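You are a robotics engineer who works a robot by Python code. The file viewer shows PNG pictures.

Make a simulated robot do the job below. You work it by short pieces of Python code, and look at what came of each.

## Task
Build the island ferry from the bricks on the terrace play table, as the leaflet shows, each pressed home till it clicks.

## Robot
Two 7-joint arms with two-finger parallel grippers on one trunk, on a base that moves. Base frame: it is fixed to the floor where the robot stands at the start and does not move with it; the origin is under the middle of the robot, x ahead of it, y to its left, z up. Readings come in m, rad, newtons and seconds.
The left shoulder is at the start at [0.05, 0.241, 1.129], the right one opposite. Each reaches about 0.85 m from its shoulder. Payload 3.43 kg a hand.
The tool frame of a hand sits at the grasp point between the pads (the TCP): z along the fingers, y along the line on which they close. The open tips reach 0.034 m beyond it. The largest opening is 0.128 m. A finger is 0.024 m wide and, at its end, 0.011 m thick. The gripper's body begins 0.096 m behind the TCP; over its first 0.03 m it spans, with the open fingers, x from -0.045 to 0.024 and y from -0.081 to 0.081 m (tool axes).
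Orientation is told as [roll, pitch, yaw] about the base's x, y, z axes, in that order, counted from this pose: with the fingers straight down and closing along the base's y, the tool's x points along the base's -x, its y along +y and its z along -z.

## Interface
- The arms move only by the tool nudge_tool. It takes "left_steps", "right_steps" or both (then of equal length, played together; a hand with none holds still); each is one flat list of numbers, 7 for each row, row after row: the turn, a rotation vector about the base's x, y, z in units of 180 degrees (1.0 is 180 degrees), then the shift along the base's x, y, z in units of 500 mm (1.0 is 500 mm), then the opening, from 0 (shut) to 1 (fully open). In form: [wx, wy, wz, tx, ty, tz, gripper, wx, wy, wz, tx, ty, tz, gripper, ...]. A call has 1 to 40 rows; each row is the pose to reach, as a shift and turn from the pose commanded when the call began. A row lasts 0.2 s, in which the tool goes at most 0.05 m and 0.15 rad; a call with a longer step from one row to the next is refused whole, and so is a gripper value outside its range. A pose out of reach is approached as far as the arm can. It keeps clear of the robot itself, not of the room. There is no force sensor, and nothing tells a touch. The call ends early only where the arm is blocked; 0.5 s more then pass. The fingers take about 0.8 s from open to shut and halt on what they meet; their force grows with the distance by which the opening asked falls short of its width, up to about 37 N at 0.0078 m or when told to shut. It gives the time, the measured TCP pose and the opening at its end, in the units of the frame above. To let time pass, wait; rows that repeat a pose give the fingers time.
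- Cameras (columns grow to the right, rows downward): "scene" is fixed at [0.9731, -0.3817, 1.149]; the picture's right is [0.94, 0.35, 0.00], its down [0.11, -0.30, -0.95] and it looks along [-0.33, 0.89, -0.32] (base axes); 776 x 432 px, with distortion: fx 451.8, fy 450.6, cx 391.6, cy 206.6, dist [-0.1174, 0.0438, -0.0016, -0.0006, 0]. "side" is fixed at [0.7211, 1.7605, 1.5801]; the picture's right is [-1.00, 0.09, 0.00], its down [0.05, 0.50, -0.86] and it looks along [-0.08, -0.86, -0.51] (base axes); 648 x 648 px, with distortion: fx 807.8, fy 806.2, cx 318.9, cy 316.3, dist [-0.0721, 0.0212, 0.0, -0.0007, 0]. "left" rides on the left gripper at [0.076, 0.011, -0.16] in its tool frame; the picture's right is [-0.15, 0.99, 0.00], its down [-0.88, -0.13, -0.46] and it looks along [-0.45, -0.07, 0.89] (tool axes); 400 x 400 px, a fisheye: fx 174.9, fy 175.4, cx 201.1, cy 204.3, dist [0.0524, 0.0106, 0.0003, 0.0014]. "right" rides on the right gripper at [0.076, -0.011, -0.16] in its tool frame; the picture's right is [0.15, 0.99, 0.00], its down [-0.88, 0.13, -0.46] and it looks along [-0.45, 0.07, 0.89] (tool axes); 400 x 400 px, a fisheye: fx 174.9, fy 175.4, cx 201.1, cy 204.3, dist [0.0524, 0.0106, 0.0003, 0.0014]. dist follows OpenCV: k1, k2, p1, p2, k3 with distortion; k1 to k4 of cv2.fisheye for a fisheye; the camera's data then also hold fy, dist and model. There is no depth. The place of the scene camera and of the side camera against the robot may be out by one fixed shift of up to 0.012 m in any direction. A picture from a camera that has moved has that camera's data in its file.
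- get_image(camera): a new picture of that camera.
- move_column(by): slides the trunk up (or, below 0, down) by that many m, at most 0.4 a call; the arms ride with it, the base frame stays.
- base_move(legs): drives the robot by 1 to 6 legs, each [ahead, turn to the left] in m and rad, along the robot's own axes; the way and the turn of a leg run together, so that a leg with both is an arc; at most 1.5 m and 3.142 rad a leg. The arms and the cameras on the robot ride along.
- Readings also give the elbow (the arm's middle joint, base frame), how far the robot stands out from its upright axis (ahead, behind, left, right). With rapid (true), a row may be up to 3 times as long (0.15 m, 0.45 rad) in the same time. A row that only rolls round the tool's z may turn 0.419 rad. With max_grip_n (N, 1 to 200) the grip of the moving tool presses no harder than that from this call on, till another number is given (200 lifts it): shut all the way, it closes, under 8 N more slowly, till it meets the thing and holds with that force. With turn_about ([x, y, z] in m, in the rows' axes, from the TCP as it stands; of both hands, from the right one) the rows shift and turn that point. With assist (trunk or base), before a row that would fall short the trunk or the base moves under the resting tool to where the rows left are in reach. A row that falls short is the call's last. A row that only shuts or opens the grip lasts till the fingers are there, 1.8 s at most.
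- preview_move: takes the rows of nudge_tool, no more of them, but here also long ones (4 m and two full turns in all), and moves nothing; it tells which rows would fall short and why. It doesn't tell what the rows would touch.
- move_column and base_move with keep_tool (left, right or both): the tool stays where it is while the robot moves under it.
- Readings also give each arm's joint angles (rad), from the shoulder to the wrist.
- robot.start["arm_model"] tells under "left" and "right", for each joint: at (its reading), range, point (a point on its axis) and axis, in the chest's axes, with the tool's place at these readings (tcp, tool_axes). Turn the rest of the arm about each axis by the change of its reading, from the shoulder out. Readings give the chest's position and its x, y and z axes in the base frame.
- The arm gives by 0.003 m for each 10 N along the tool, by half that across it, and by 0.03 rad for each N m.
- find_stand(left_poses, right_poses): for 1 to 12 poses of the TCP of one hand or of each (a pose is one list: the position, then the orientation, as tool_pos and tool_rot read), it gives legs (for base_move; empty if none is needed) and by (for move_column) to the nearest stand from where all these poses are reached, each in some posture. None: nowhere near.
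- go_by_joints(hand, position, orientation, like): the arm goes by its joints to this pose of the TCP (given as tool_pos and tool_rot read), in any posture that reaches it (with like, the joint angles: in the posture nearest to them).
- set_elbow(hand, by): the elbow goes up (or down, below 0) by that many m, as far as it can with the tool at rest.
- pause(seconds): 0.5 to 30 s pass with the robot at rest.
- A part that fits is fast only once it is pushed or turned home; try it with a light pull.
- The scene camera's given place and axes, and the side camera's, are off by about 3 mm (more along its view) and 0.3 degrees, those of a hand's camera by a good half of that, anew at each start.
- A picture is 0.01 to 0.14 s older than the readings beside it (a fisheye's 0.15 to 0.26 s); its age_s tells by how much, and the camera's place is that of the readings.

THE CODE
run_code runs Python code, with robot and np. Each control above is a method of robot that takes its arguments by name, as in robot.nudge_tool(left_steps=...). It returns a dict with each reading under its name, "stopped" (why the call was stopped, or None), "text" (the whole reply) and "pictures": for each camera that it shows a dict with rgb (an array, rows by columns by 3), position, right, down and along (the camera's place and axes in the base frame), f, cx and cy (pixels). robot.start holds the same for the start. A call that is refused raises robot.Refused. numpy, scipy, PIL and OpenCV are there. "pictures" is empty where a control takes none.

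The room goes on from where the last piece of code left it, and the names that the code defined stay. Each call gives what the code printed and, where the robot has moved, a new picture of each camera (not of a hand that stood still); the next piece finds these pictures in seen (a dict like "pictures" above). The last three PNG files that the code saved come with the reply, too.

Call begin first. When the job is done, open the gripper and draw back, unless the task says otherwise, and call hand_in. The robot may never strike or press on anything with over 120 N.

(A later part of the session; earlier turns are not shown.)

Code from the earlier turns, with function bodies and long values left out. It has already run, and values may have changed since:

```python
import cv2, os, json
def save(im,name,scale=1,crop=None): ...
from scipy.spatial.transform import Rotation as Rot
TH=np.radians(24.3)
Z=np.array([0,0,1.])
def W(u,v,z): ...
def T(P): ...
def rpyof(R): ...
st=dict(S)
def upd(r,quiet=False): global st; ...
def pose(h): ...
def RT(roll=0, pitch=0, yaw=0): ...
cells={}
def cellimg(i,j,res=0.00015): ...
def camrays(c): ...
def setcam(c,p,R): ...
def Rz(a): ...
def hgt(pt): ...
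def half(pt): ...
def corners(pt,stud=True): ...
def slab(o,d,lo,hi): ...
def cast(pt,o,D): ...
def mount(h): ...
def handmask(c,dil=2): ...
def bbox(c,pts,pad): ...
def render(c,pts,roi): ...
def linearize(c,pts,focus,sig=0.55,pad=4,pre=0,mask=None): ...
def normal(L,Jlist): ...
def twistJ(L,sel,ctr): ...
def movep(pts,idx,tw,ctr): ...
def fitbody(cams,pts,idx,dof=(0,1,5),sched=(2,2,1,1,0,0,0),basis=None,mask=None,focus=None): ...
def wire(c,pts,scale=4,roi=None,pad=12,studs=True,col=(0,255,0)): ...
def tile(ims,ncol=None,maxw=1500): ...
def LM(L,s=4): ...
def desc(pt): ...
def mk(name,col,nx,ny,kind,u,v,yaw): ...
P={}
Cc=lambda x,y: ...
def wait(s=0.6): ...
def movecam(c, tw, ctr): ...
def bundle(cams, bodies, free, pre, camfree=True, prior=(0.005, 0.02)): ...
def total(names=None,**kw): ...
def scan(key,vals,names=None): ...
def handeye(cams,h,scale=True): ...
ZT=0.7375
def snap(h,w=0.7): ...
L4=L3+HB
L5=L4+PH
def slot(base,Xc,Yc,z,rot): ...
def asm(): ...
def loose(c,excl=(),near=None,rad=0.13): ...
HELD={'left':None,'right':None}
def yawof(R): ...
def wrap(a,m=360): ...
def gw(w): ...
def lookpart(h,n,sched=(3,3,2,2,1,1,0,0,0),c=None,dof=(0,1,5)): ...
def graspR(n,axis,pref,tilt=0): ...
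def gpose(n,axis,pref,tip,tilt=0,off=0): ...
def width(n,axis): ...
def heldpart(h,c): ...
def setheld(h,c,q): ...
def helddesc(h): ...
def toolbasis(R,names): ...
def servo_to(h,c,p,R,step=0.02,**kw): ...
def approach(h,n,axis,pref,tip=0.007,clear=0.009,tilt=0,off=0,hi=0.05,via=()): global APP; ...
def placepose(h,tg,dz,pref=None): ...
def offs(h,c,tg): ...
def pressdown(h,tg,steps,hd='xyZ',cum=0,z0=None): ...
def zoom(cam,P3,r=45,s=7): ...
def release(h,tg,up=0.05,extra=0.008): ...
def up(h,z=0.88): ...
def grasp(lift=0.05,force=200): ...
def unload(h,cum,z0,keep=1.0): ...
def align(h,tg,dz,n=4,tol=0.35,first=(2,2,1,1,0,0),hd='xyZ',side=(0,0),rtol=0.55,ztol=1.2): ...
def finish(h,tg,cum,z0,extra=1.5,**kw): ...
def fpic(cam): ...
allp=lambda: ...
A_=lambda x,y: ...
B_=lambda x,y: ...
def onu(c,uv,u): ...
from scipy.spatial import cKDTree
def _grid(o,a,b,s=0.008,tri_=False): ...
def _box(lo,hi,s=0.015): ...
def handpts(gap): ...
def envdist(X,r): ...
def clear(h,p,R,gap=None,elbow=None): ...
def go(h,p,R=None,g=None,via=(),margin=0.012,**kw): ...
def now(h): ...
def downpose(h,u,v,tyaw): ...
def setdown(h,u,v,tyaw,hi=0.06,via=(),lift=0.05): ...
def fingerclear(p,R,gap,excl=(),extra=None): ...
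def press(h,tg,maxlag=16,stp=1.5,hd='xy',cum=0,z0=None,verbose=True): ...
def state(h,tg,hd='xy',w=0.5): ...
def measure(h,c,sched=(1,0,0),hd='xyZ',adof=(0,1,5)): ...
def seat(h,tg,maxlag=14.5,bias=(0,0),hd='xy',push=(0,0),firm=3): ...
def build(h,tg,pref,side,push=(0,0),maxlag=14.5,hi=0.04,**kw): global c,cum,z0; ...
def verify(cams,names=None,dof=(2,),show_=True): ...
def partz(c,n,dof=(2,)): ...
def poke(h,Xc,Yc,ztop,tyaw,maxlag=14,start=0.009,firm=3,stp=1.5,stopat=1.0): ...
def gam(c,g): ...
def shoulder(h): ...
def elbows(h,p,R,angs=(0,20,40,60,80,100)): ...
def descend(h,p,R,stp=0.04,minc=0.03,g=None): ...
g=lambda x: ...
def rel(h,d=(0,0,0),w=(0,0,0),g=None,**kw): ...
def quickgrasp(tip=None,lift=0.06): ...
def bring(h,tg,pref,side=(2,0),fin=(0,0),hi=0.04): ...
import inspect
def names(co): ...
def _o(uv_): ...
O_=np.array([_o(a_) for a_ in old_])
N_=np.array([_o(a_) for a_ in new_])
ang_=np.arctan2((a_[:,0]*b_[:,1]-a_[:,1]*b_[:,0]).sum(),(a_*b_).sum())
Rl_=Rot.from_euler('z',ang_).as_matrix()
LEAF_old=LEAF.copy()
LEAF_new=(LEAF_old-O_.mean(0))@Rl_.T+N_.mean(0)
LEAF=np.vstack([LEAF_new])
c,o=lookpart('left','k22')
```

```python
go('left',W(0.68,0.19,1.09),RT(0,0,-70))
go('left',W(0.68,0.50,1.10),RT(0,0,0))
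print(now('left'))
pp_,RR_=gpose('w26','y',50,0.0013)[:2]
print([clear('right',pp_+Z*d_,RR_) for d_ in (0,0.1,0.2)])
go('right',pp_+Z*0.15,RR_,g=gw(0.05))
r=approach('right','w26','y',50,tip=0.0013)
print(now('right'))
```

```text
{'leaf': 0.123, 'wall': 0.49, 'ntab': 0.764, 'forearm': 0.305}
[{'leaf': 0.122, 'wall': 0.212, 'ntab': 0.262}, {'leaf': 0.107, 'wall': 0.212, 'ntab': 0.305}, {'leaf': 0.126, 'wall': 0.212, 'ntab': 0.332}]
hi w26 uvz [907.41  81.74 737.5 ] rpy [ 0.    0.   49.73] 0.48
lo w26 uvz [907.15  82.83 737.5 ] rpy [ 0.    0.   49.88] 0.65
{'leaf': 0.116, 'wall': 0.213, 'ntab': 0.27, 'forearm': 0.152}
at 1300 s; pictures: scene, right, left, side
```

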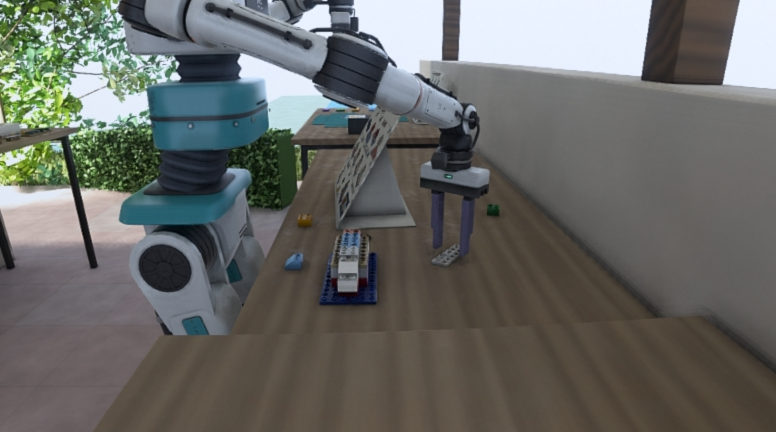

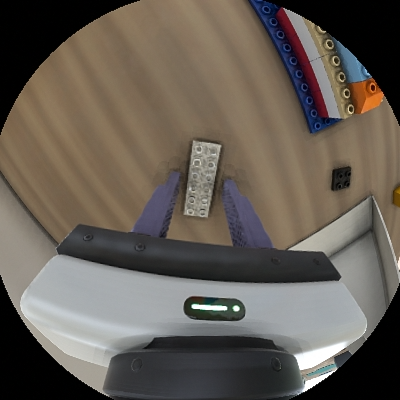

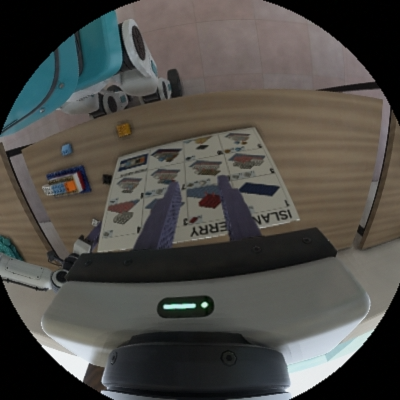

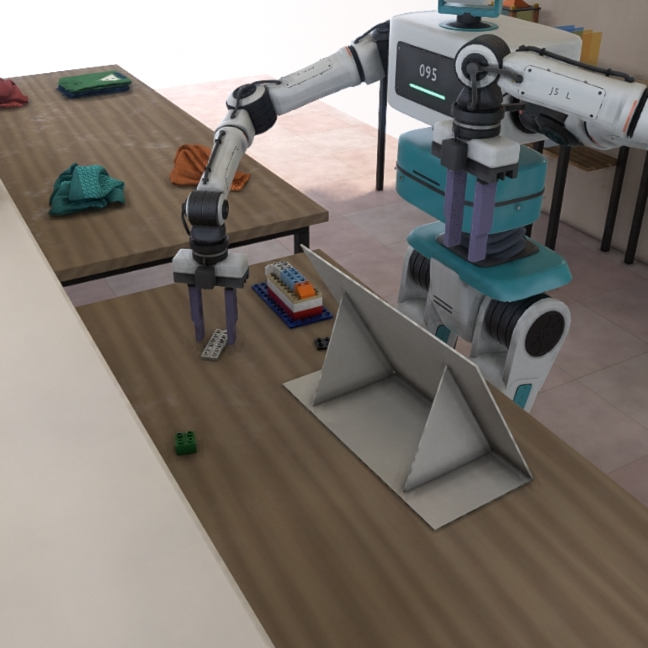

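```python
r=grasp(0.06)
print(helddesc('right'),st['right_finger_gap'])
up('right',0.92)
```

```text
at grasp err [ 0.7  0.5 -0.3] [0.08 0.   0.05]
 gap 0.0307
 pred held w26 xyz [-0.86  0.   37.59] yaw 0.05 pitch -0.08 roll 0.02
 fit  held w26 xyz [-0.45 -0.16 37.59] yaw -0.03 pitch -0.08 roll 0.02 0.81 gap 0.0307
held w26 xyz [-0.45 -0.16 37.59] yaw -0.03 pitch -0.08 roll 0.02 0.0307
at 1307 s; pictures: scene, right, side
```

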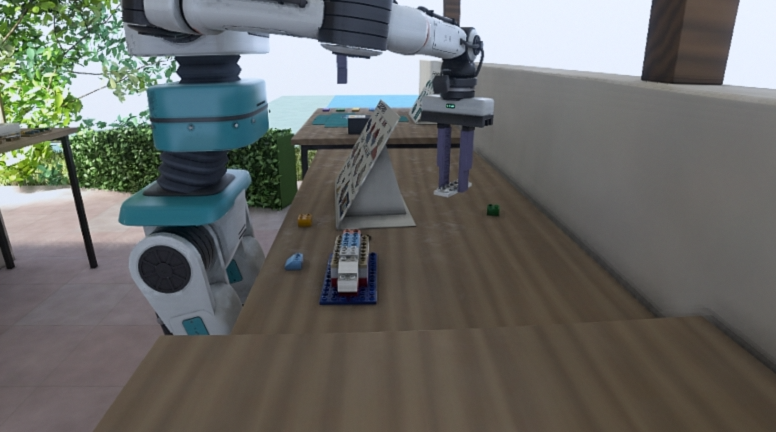

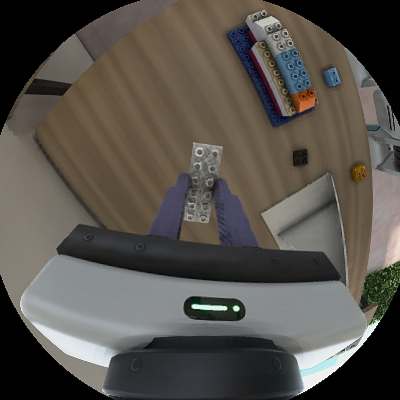

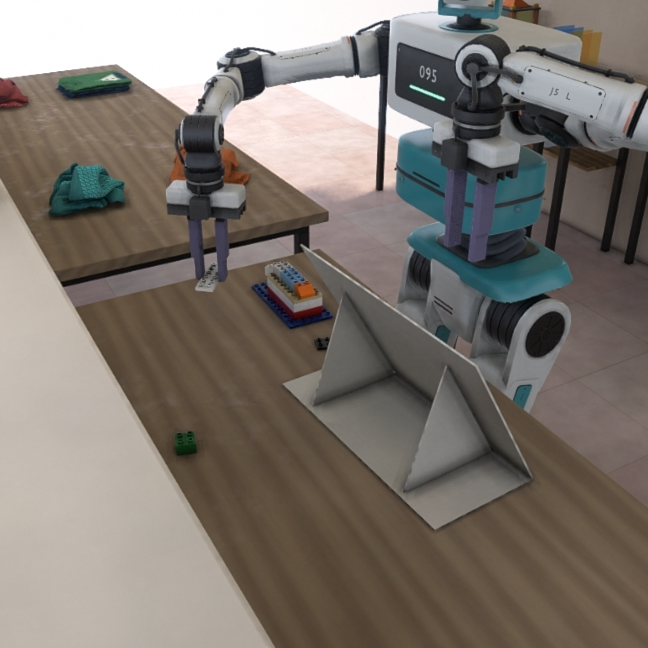

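```python
r=robot.base_move(legs=[[-0.08,0]]);upd(r);print(r['stopped'],T(np.r_[st['robot x, y, heading'][:2],0]),now('left'),now('right'))
tg=(6,3,L4,0)
pp_,RR_=placepose('right',tg,0.07,90);print(T(pp_),np.degrees(rpyof(RR_))[2]-np.degrees(TH))
go('right',pp_,RR_)
c,i3=bring('right',tg,90,side=(0,0),fin=(-0.2,0))
save(zoom('right',pose('right')[0]-Z*0.035,r=60,s=6),'a.png')
```

```text
None [0.3073 0.1991 0.    ] {'leaf': 0.193, 'wall': 0.569, 'ntab': 0.764, 'forearm': 0.342} {'leaf': 0.095, 'wall': 0.291, 'ntab': 0.318, 'forearm': 0.19}
[0.703  0.0022 0.9155] 87.7244635417052
 off XYZ [ 1.61 -2.62 40.13] rot [0.07 0.13 0.1 ] | uvz [704.08   3.7  737.5 ] rpy [  0.     0.   -92.36] | w26 xyz [-0.45 -0.16 37.59] yaw -0.03 pitch -0.08 roll 0.02 0.61
 off XYZ [-0.72  0.1  30.59] rot [0.06 0.22 0.12] | uvz [705.33   2.95 737.5 ] rpy [  0.     0.   -92.35] | w26 xyz [-0.45 -0.16 37.59] yaw -0.03 pitch -0.08 roll 0.02 0.63
 off XYZ [-0.74  0.2  30.59] rot [0.07 0.22 0.07] | uvz [705.29   2.91 737.5 ] rpy [  0.    0.  -92.3] | w26 xyz [-0.45 -0.16 37.59] yaw -0.03 pitch -0.08 roll 0.02 0.6
 off XYZ [1.09 0.49 8.94] rot [0.09 0.15 0.14] | uvz [703.87   2.5  737.5 ] rpy [  0.     0.   -92.41] | w26 xyz [-0.45 -0.16 37.59] yaw -0.03 pitch -0.08 roll 0.02 0.61
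 off XYZ [0.96 0.54 8.95] rot [0.03 0.15 0.08] | uvz [703.67   2.33 737.5 ] rpy [  0.     0.   -92.36] | w26 xyz [-0.45 -0.16 37.59] yaw -0.03 pitch -0.08 roll 0.02 0.69
 off XYZ [-1.02 -0.52  6.26] rot [0.05 0.17 0.15] | uvz [704.31   3.58 737.5 ] rpy [  0.     0.   -92.37] | w26 xyz [-0.45 -0.16 37.59] yaw -0.03 pitch -0.08 roll 0.02 0.66
 off XYZ [0.46 0.63 7.15] rot [-0.    0.15  0.1 ] | uvz [704.1   3.6 737.5] rpy [  0.     0.   -92.35] | w26 xyz [-0.45 -0.16 37.59] yaw -0.03 pitch -0.08 roll 0.02 0.72
 off XYZ [-0.67  0.63  7.19] rot [0.02 0.13 0.12] | uvz [704.27   3.1  737.5 ] rpy [  0.     0.   -92.33] | w26 xyz [-0.45 -0.16 37.59] yaw -0.03 pitch -0.08 roll 0.02 0.69
 off XYZ [-0.74 -0.37  7.38] rot [0.02 0.12 0.06] | uvz [704.77   3.23 737.5 ] rpy [  0.     0.   -92.26] | w26 xyz [-0.45 -0.16 37.59] yaw -0.03 pitch -0.08 roll 0.02 0.65
at 1321 s; pictures: scene, right, left, side, a.png
```

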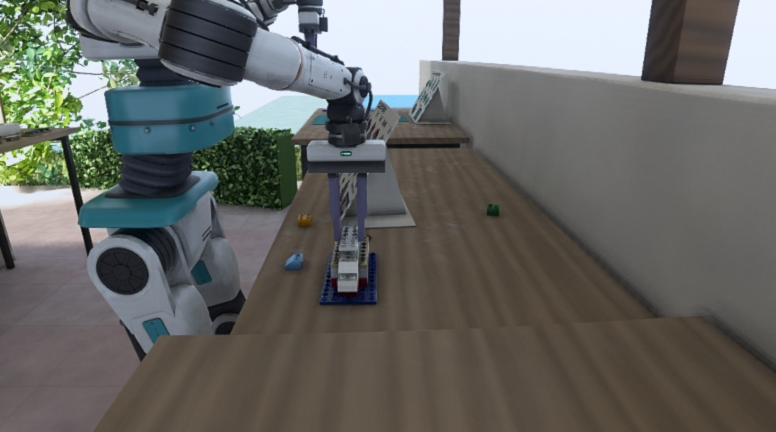

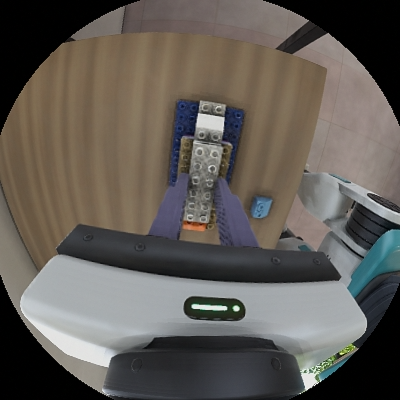

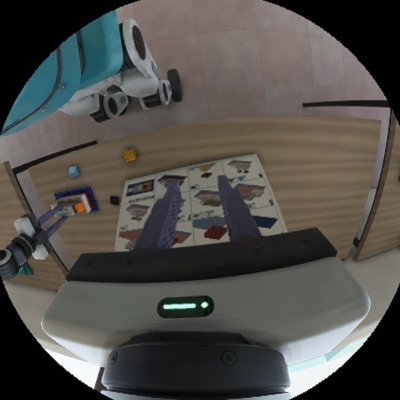

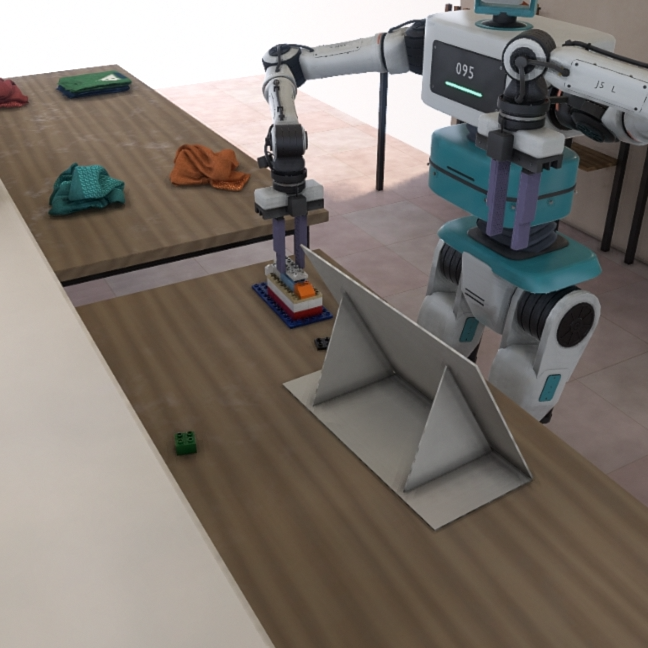

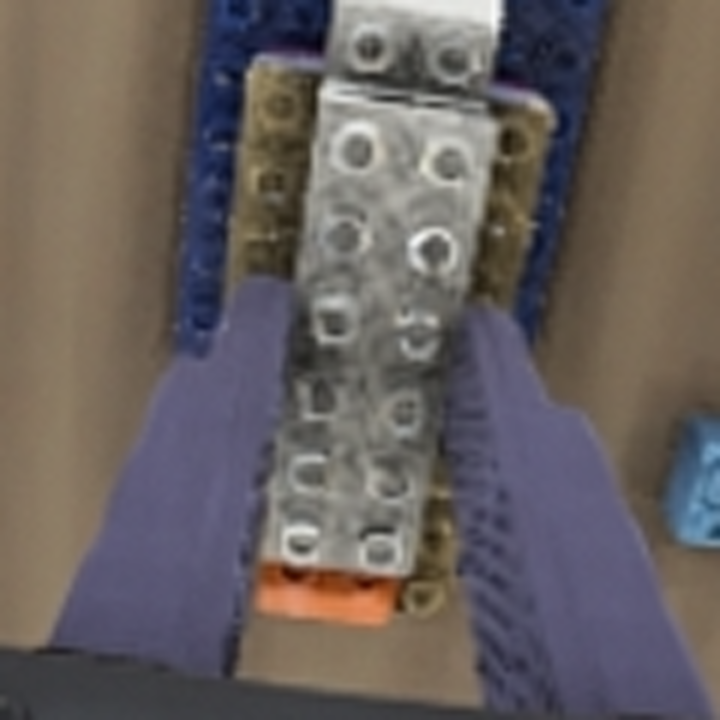

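```python
c,cum,z0,ok=seat('right',tg,maxlag=9,hd='',bias=(-0.3,0))
print(ok,cum,z0)
```

```text
cmd 1.5 lag 0.5 zv 2.91 off [-0.61 -0.38  6.02] rot [0.01 0.18 0.13] [-0.45 -0.16 37.59] 0.0307
 cmd 3.0 lag 0.5 zv 0.94 off [-0.22 -0.42  4.51] rot [0.02 0.17 0.05] [-0.45 -0.16 37.59] 0.0307
 cmd 4.5 lag 0.6 zv 0.58 off [-0.27 -0.15  3.65] rot [ 0.02  0.15 -0.  ] [-0.45 -0.16 37.59] 0.0307
 cmd 6.0 lag 1.8 zv 0.25 off [-0.31 -0.18  3.4 ] rot [0.02 0.15 0.02] [-0.45 -0.16 37.59] 0.0307
 cmd 7.5 lag 3.2 zv 0.18 off [-0.32 -0.13  3.26] rot [ 0.03  0.16 -0.01] [-0.45 -0.16 37.59] 0.0307
 cmd 9.0 lag 4.6 zv 0.16 off [-0.32 -0.14  3.21] rot [ 0.03  0.16 -0.  ] [-0.45 -0.16 37.59] 0.0307
 cmd 10.5 lag 6.1 zv 0.15 off [-0.33 -0.15  3.15] rot [0.04 0.16 0.02] [-0.45 -0.16 37.59] 0.0307
 cmd 12.0 lag 7.9 zv -0.08 off [-0.31 -0.17  3.3 ] rot [0.04 0.15 0.04] [-0.45 -0.16 37.59] 0.0307
 cmd 13.5 lag 9.3 zv 0.12 off [-0.34 -0.15  3.11] rot [0.06 0.1  0.  ] [-0.45 -0.16 37.59] 0.0307
NOT home z 3.11 lag 9.3
False 13.5 0.853
at 1329 s; pictures: scene, right, side
```

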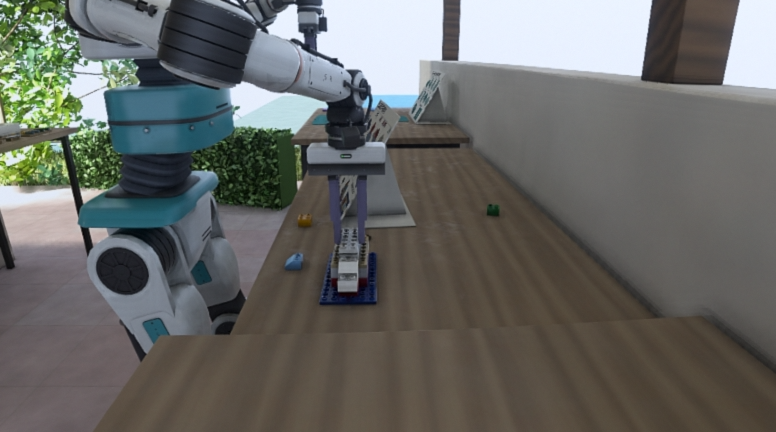

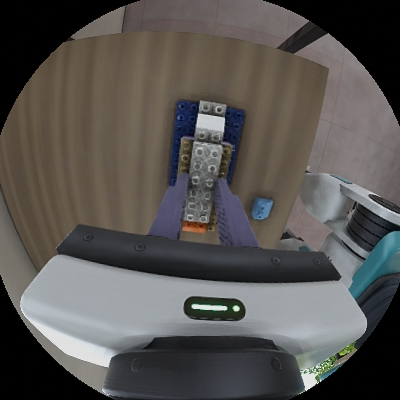

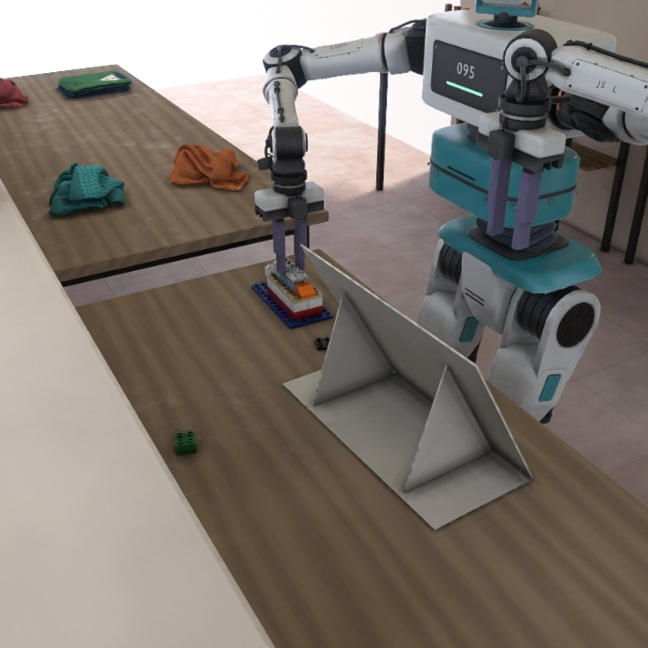

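```python
unload('right',cum,z0)
c,A,o=release('right',tg,up=0.02)
rel('right',g=0.0);wait(0.5)
r=poke('right',6,3,L5+0.0044,90,maxlag=20,firm=2)
```

```text
released w26 base uvz [704.07   2.95 737.5 ] rpy [  0.    0.  -92.2] 0.71
 cmd 1.5 lag 0.5 zv 5.41 tip [0.35 0.07 7.43] tilt [0.29 0.47 0.02] 0.0001
 cmd 3.0 lag -1.2 zv 3.03 tip [-0.78  0.12  5.06] tilt [0.24 0.49 0.01] 0.0001
 cmd 4.5 lag -0.2 zv 1.70 tip [-0.09  0.15  3.86] tilt [0.23 0.52 0.03] 0.0001
 cmd 6.0 lag 1.2 zv 1.96 tip [-0.36  0.12  3.8 ] tilt [0.23 0.46 0.03] 0.0001
 cmd 7.5 lag 2.6 zv 0.71 tip [-0.5  -0.04  3.18] tilt [ 0.13  0.16 -0.02] 0.0001
 cmd 9.0 lag 4.1 zv 1.52 tip [-0.52 -0.03  3.13] tilt [ 0.07  0.09 -0.02] 0.0001
 cmd 10.5 lag 5.5 zv 1.80 tip [-0.56 -0.01  3.06] tilt [ 0.05  0.08 -0.02] 0.0001
 cmd 12.0 lag 7.0 zv 1.76 tip [-0.57  0.03  3.05] tilt [ 0.03  0.11 -0.01] 0.0001
 cmd 13.5 lag 8.4 zv 2.24 tip [-0.49  0.01  2.95] tilt [ 0.02  0.11 -0.04] 0.0001
 cmd 15.0 lag 9.9 zv 1.75 tip [-0.39 -0.    2.94] tilt [0.09 0.11 0.02] 0.0001
 cmd 16.5 lag 11.1 zv 2.20 tip [-0.42 -0.    2.74] tilt [0.1  0.11 0.02] 0.0001
 cmd 18.0 lag 12.5 zv 1.11 tip [-0.36 -0.15  2.76] tilt [ 0.14 -0.07  0.07] 0.0001
 cmd 19.5 lag 12.0 zv -1.43 tip [-0.33 -0.11  0.57] tilt [ 0.12 -0.01 -0.01] 0.0001
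 cmd 21.0 lag 13.4 zv -1.28 tip [-0.37 -0.17  0.51] tilt [ 0.14 -0.07 -0.02] 0.0001
 cmd 22.5 lag 14.9 zv -1.28 tip [-0.34 -0.15  0.51] tilt [ 0.14 -0.07 -0.02] 0.0001
at 1351 s; pictures: scene, right, side
```

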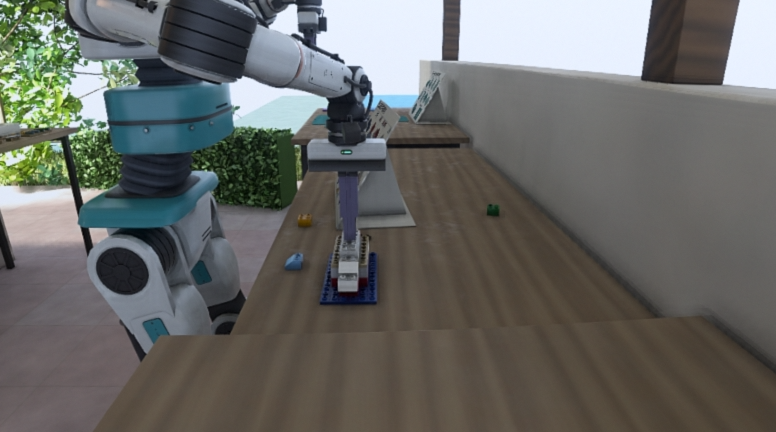

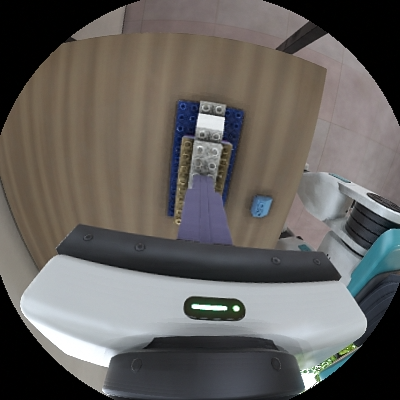

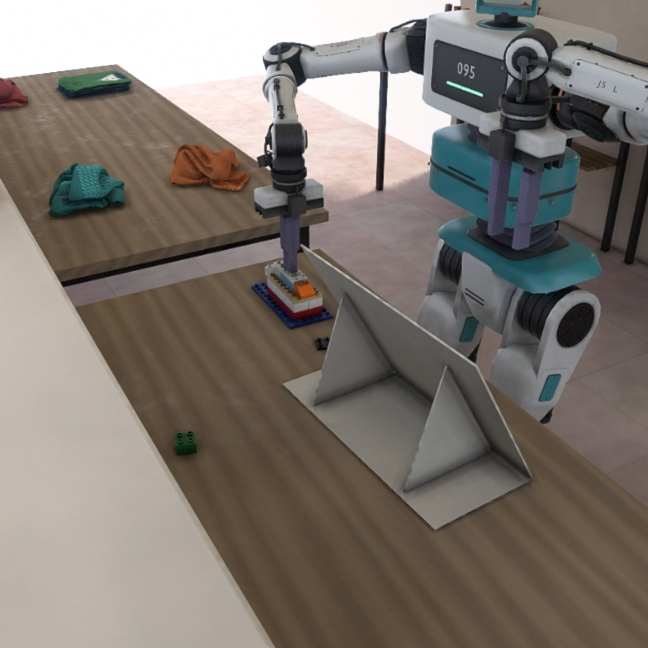

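```python
print(T(pose('right')[0]))
up('right',0.92)
go('right',W(0.76,0.0,0.91),RT(0,0,30),g=0.9)
go('right',W(0.74,0.0,0.885),RT(0,-45,0))
print(now('right'))
c=snap('right')
A,q,o,o2=measure('right',c,(1,1,0,0));print(desc(P['base']))
ctr_=P['base']['p']+Z*0.05
save(zoom('right',ctr_,r=75,s=7),'a.png')
verify([snap('right'),fpic('scene'),fpic('side')],names=['w26','os','b24','w22'],show_=False)
```

```text
[0.7049 0.0035 0.856 ]
  go err mm [ -0.7  -0.1 -17.9] deg 0.39 3, 0.0001, 1.0]]
{'leaf': 0.178, 'wall': 0.437, 'ntab': 0.19, 'forearm': 0.25}
base uvz [704.33   3.67 737.5 ] rpy [  0.   0. -92.]
right {'w22': '1.3(0.2)', 'b24': '-2.9(0.2)', 'os': '0.2(0.1)', 'w26': '-0.1(0.0)'}
1 {'w22': '-0.9(4.5)', 'b24': '-1.0(2.8)', 'os': '3.7(1.0)', 'w26': '1.4(0.3)'}
2 {'w22': '5.7(1.0)', 'b24': '2.1(0.9)', 'os': '0.6(0.2)', 'w26': '0.3(0.3)'}
at 1358 s; pictures: scene, right, side, a.png
```

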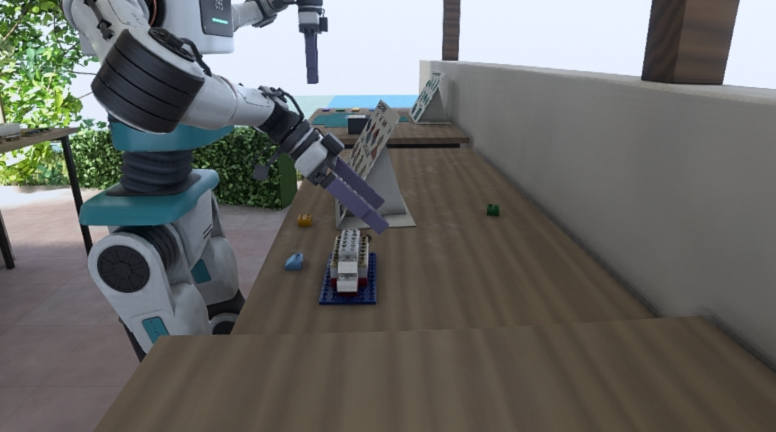

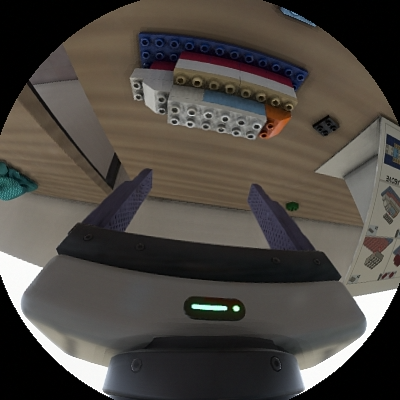

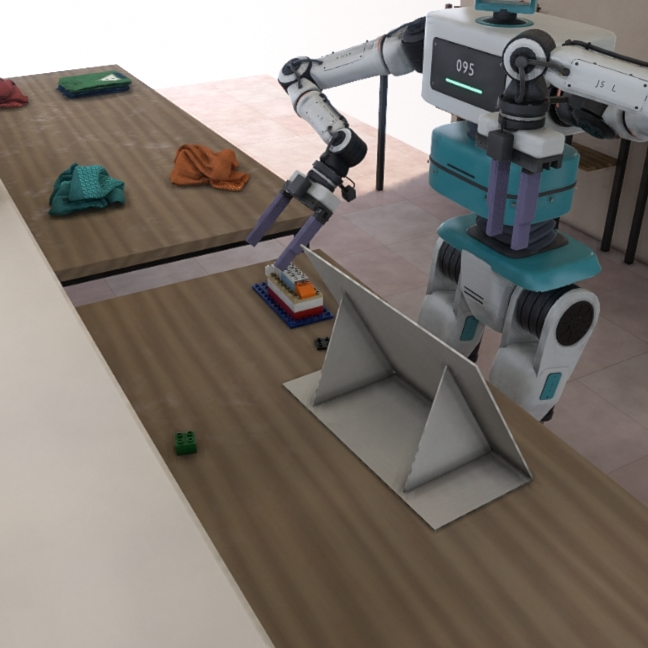

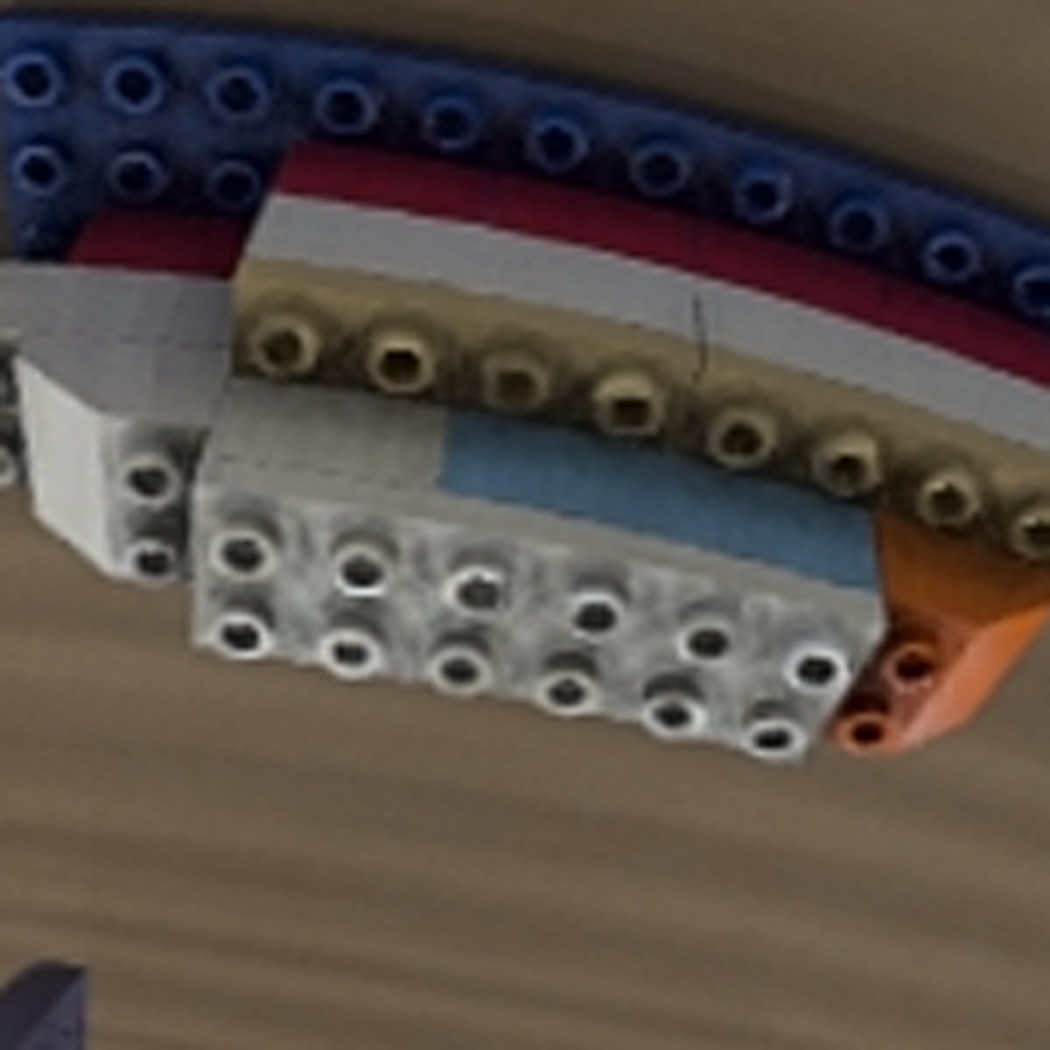

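```python
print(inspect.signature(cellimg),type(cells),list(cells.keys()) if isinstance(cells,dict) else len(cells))
print(st['trunk travel left (down, up)'])
print(os.listdir('.'))
```

```text
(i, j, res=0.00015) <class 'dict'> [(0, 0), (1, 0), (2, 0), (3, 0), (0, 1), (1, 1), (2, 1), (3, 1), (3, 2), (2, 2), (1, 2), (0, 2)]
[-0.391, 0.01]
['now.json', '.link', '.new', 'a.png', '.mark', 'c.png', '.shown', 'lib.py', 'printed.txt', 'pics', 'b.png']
at 1358 s; pictures: none, as the robot has not moved
```

```python
ims=[cellimg(i_,2) for i_ in range(4)]
print([x_.shape for x_ in ims])
save(tile(ims,ncol=2,maxw=1400),'a.png')
```

```text
[(666, 733, 3), (666, 733, 3), (666, 733, 3), (666, 733, 3)]
at 1358 s; pictures: none, as the robot has not moved
```

View a.png

```text
The path a.png is not an absolute path, it should start with `/`. Maybe you meant /a.png?
```

```python
t_=tile(ims,ncol=2,maxw=1200);print(type(t_),os.getcwd())
if t_ is not None: save(t_,'b.png')
```

```text
<class 'numpy.ndarray'> /workdir/runs/start0
at 1358 s; pictures: none, as the robot has not moved
```

View /workdir/runs/start0/b.png

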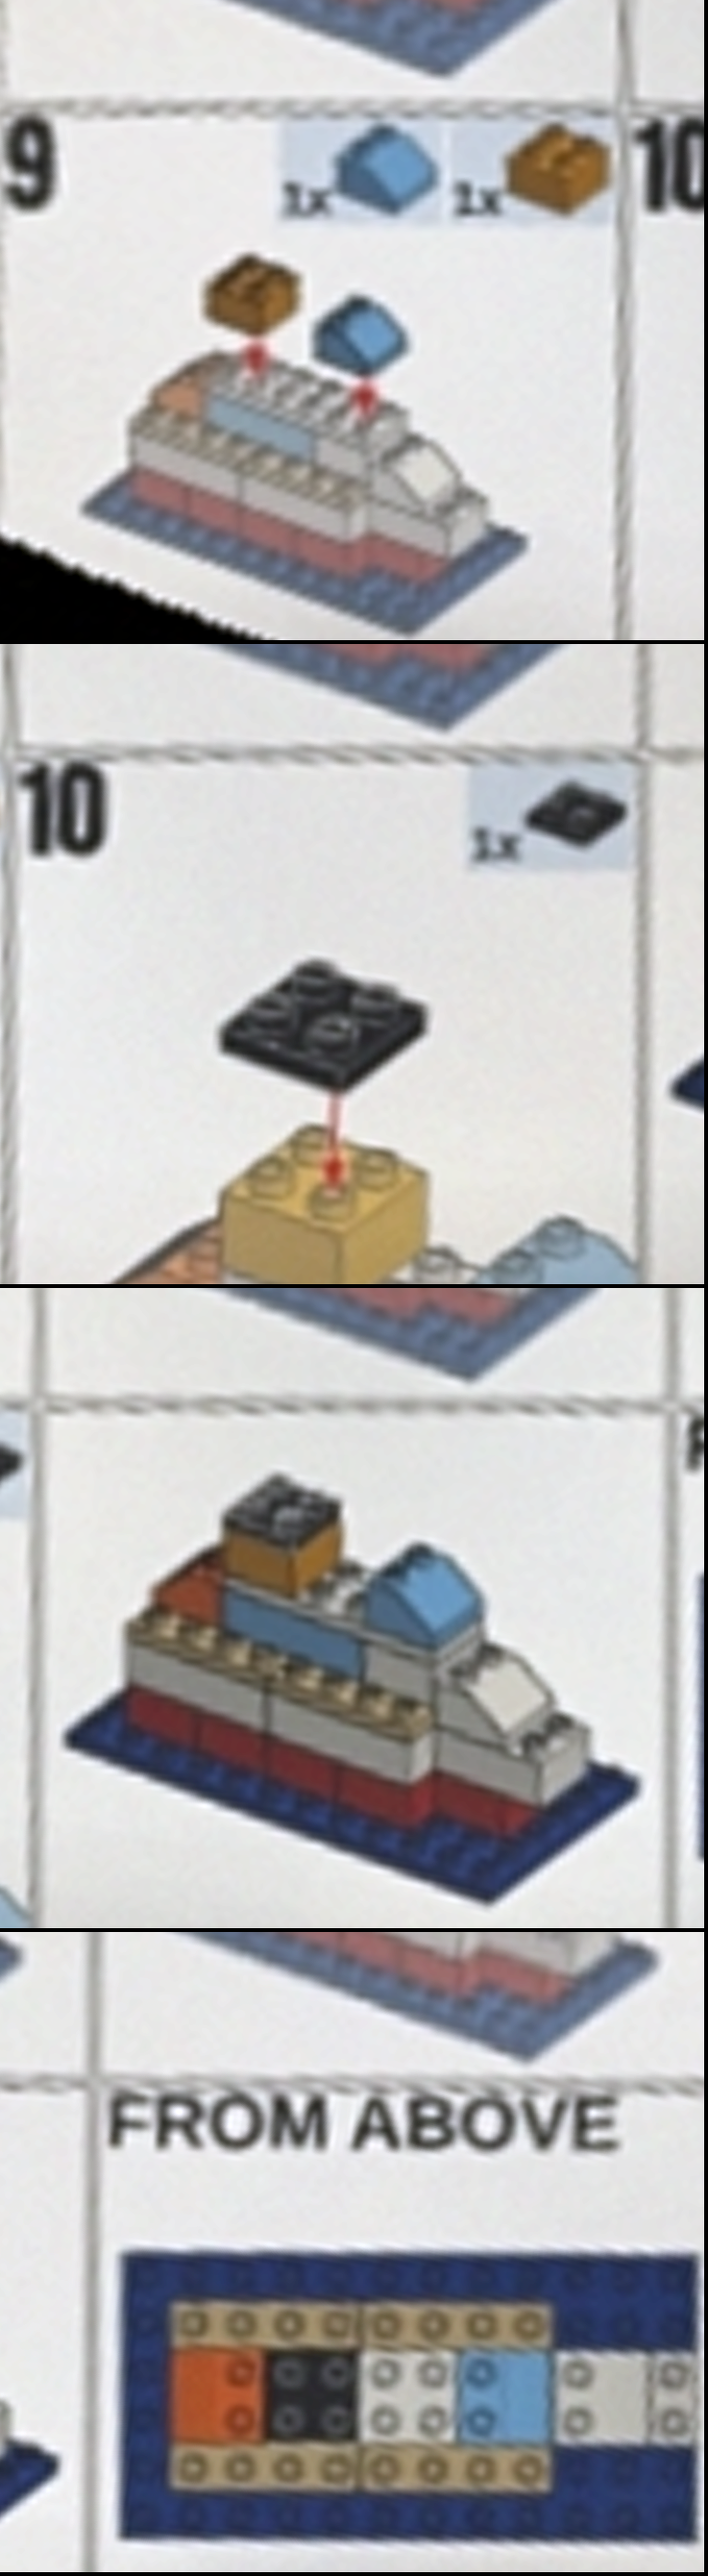

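```python
go('right',W(0.68,0.03,0.93),RT(0,0,0),g=gw(0.05))
pp_,RR_=gpose('bs','y',0,0.003,0,-0.001)[:2]
print(T(pp_),clear('right',pp_,RR_),fingerclear(pp_,RR_,0.05,['bs']))
go('right',pp_+Z*0.13,RR_)
r=approach('right','bs','y',0,tip=0.003,off=-0.001)
```

```text
[0.5926 0.0595 0.7765] {'leaf': 0.147, 'wall': 0.562, 'ntab': 0.239} {'base': 52.6, 'w2': 68.5, 't2': 68.5}
hi bs uvz [589.9   57.68 737.5 ] rpy [  0.     0.   178.62] 0.24
lo bs uvz [591.77  59.04 737.5 ] rpy [  0.     0.   179.25] 0.27
at 1364 s; pictures: scene, right, side
```

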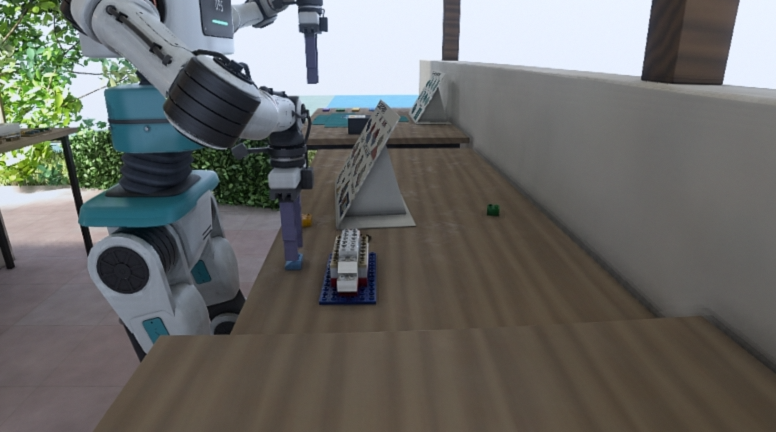

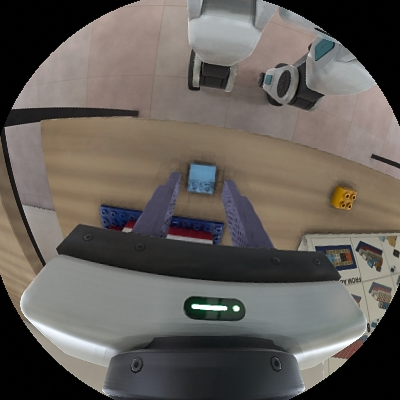

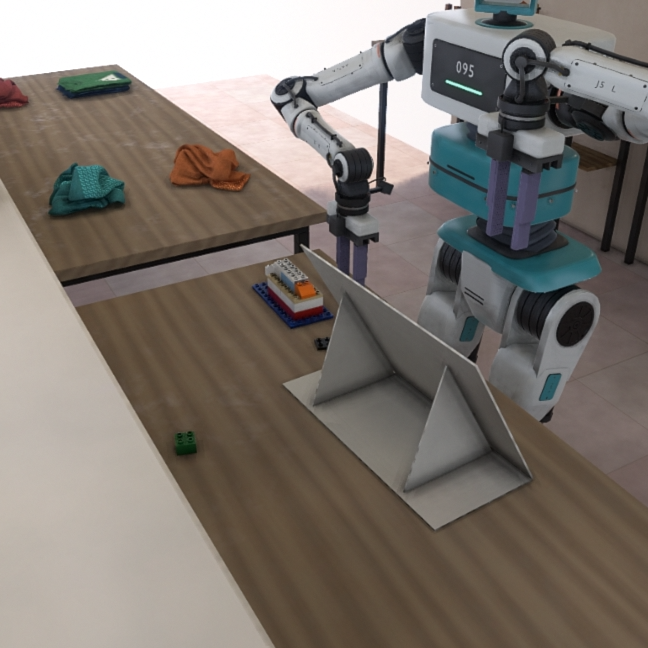

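```python
r=grasp(0.05)
up('right',0.93)
tg=(8,3,L5,0)
pp_,RR_=placepose('right',tg,0.07,90);print(T(pp_),np.degrees(rpyof(RR_))[2]-np.degrees(TH),helddesc('right'))
```

```text
at grasp err [ 0.3 -1.  -2. ] [-0.02  0.23  1.01]
 at grasp err [ 0.8 -0.7  0.8] [ 0.21 -0.04 -0.58]
 at grasp err [ 0.1  0.5 -1.3] [ 0.17 -0.11  0.28]
 gap 0.0305
 pred held bs xyz [ 0.77 -0.   40.28] yaw -179.72 pitch -0.17 roll 0.11
 fit  held bs xyz [ 1.21 -0.45 40.28] yaw 179.92 pitch -0.17 roll 0.11 0.22 gap 0.0305
[ 0.7027 -0.027   0.9246] 88.0819342636003 held bs xyz [ 1.21 -0.45 40.28] yaw 179.92 pitch -0.17 roll 0.11
at 1373 s; pictures: scene, right, side
```

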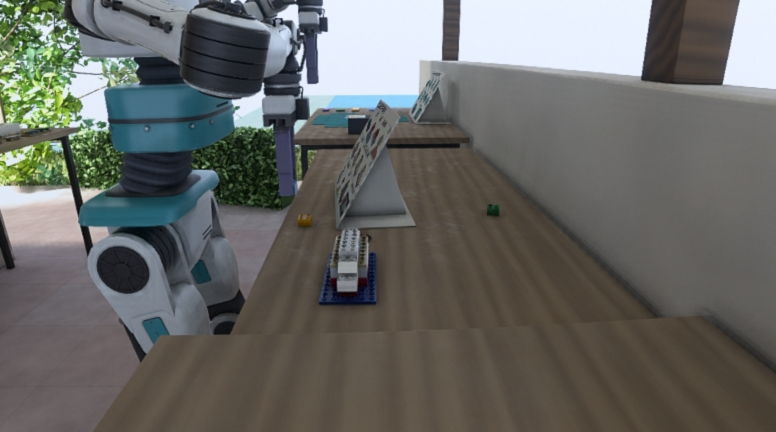

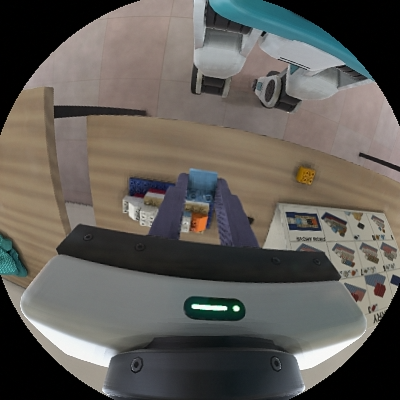

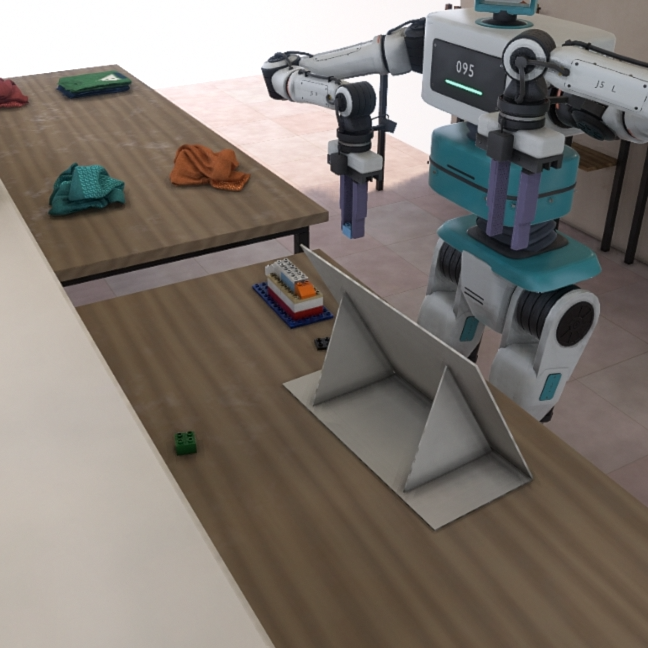

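```python
HELD['right']['p'][1]=-0.00028;HELD['right']['p'][0]=0.00105
pp_,RR_=placepose('right',tg,0.07,90)
go('right',pp_,RR_)
c,i3=bring('right',tg,90,side=(0,0),fin=(-0.2,0))
save(zoom('right',pose('right')[0]-Z*0.035,r=45,s=8),'a.png')
```

```text
off XYZ [ 1.31  0.86 38.91] rot [0.14 0.12 0.58] | uvz [703.95   3.6  737.5 ] rpy [  0.     0.   -92.25] | bs xyz [ 1.05 -0.28 40.28] yaw 179.92 pitch -0.17 roll 0.11 0.55
 off XYZ [ 0.15  0.05 30.25] rot [-0.32  0.11 -0.04] | uvz [704.05   4.42 737.5 ] rpy [  0.     0.   -92.12] | bs xyz [ 1.05 -0.28 40.28] yaw 179.92 pitch -0.17 roll 0.11 0.62
 off XYZ [ 0.12  0.12 30.3 ] rot [-0.32  0.11 -0.03] | uvz [704.08   4.45 737.5 ] rpy [  0.     0.   -92.14] | bs xyz [ 1.05 -0.28 40.28] yaw 179.92 pitch -0.17 roll 0.11 0.63
 off XYZ [-0.65 -1.95  8.73] rot [-0.34  0.07 -0.09] | uvz [703.73   3.13 737.5 ] rpy [  0.     0.   -92.13] | bs xyz [ 1.05 -0.28 40.28] yaw 179.92 pitch -0.17 roll 0.11 0.66
 off XYZ [-0.66 -1.89  8.83] rot [-0.34  0.07 -0.09] | uvz [703.72   3.1  737.5 ] rpy [  0.     0.   -92.14] | bs xyz [ 1.05 -0.28 40.28] yaw 179.92 pitch -0.17 roll 0.11 0.59
 off XYZ [-0.73  0.07  6.14] rot [-0.28  0.09 -0.09] | uvz [703.47   3.62 737.5 ] rpy [  0.     0.   -92.14] | bs xyz [ 1.05 -0.28 40.28] yaw 179.92 pitch -0.17 roll 0.11 0.62
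 off XYZ [0.39 0.06 6.51] rot [-0.31  0.04 -0.12] | uvz [703.82   3.5  737.5 ] rpy [  0.    0.  -92.1] | bs xyz [ 1.05 -0.28 40.28] yaw 179.92 pitch -0.17 roll 0.11 0.63
 off XYZ [0.23 1.08 6.85] rot [-0.34  0.1  -0.06] | uvz [703.61   4.14 737.5 ] rpy [  0.     0.   -92.14] | bs xyz [ 1.05 -0.28 40.28] yaw 179.92 pitch -0.17 roll 0.11 0.59
 off XYZ [-0.7   0.09  7.42] rot [-0.31  0.06 -0.1 ] | uvz [704.5    3.44 737.5 ] rpy [  0.     0.   -92.15] | bs xyz [ 1.05 -0.28 40.28] yaw 179.92 pitch -0.17 roll 0.11 0.64
at 1387 s; pictures: scene, right, side, a.png
```

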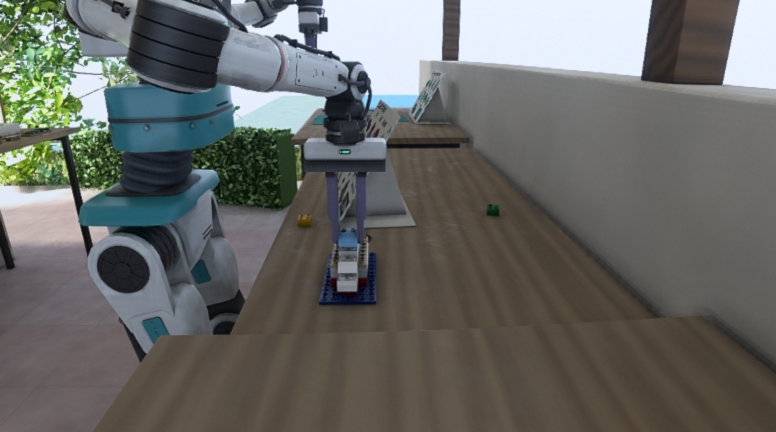

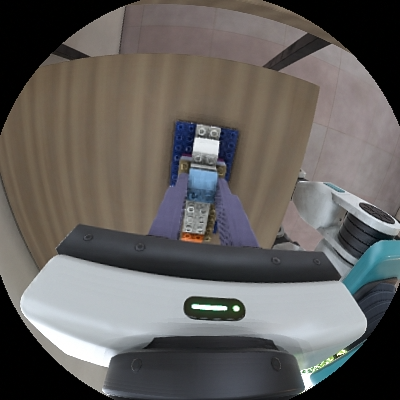

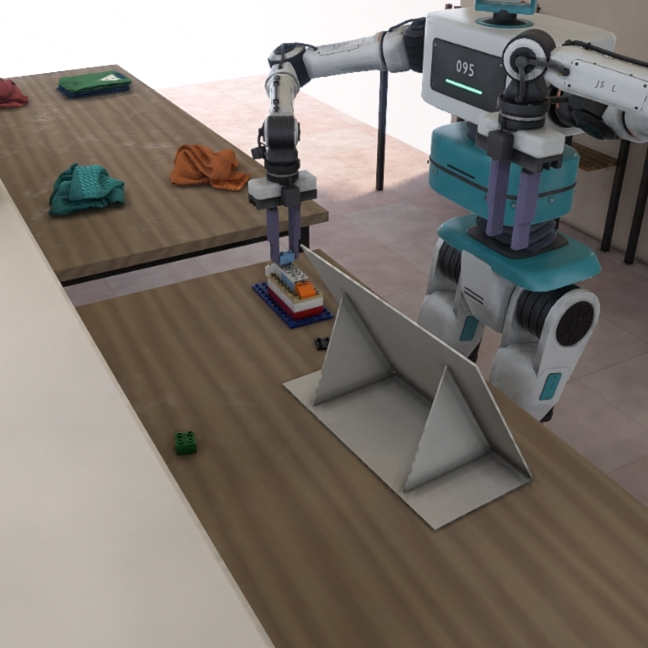

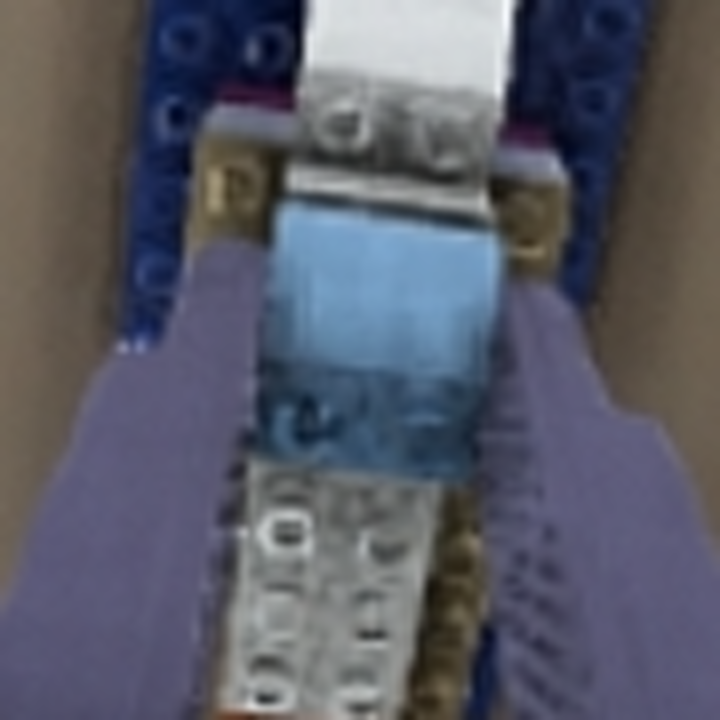

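```python
c,cum,z0,ok=seat('right',tg,maxlag=11,hd='',bias=(-0.4,0))
print(ok,cum,z0)
```

```text
cmd 1.5 lag -0.3 zv 4.44 off [-0.7   0.04  6.71] rot [-0.28  0.04 -0.09] [ 1.05 -0.28 40.28] 0.0305
 cmd 3.0 lag -2.1 zv 2.32 off [-0.1  -0.09  3.34] rot [-0.33  0.09 -0.06] [ 1.05 -0.28 40.28] 0.0305
 cmd 4.5 lag -0.4 zv 1.35 off [-0.09  0.02  3.48] rot [-0.28  0.08 -0.06] [ 1.05 -0.28 40.28] 0.0305
 cmd 6.0 lag 1.0 zv -0.48 off [-0.37  0.07  3.12] rot [-0.36  0.05 -0.19] [ 1.05 -0.28 40.28] 0.0305
 cmd 7.5 lag 2.1 zv 0.73 off [-0.31  0.1   2.94] rot [-0.34  0.   -0.19] [ 1.05 -0.28 40.28] 0.0305
 cmd 9.0 lag 2.9 zv 0.54 off [-0.53  0.05  2.2 ] rot [-0.43 -0.07 -0.15] [ 1.05 -0.28 40.28] 0.0305
 cmd 10.5 lag 1.7 zv -2.90 off [-0.61  0.   -0.44] rot [-0.31 -0.04 -0.14] [ 1.05 -0.28 40.28] 0.0305
 cmd 12.0 lag 2.5 zv -2.42 off [-0.59 -0.04 -0.99] rot [-0.21 -0.09 -0.14] [ 1.05 -0.28 40.28] 0.0305
 cmd 13.5 lag 4.0 zv -2.35 off [-0.58 -0.   -0.99] rot [-0.19 -0.09 -0.13] [ 1.05 -0.28 40.28] 0.0305
 cmd 15.0 lag 5.4 zv -2.37 off [-0.62 -0.01 -1.09] rot [-0.1  -0.15 -0.12] [ 1.05 -0.28 40.28] 0.0305
 cmd 16.5 lag 6.9 zv -2.19 off [-0.62 -0.03 -1.09] rot [-0.1  -0.16 -0.12] [ 1.05 -0.28 40.28] 0.0305
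HOME z -1.09 lag 6.9
True 16.5 0.8629
at 1397 s; pictures: scene, right, side
```

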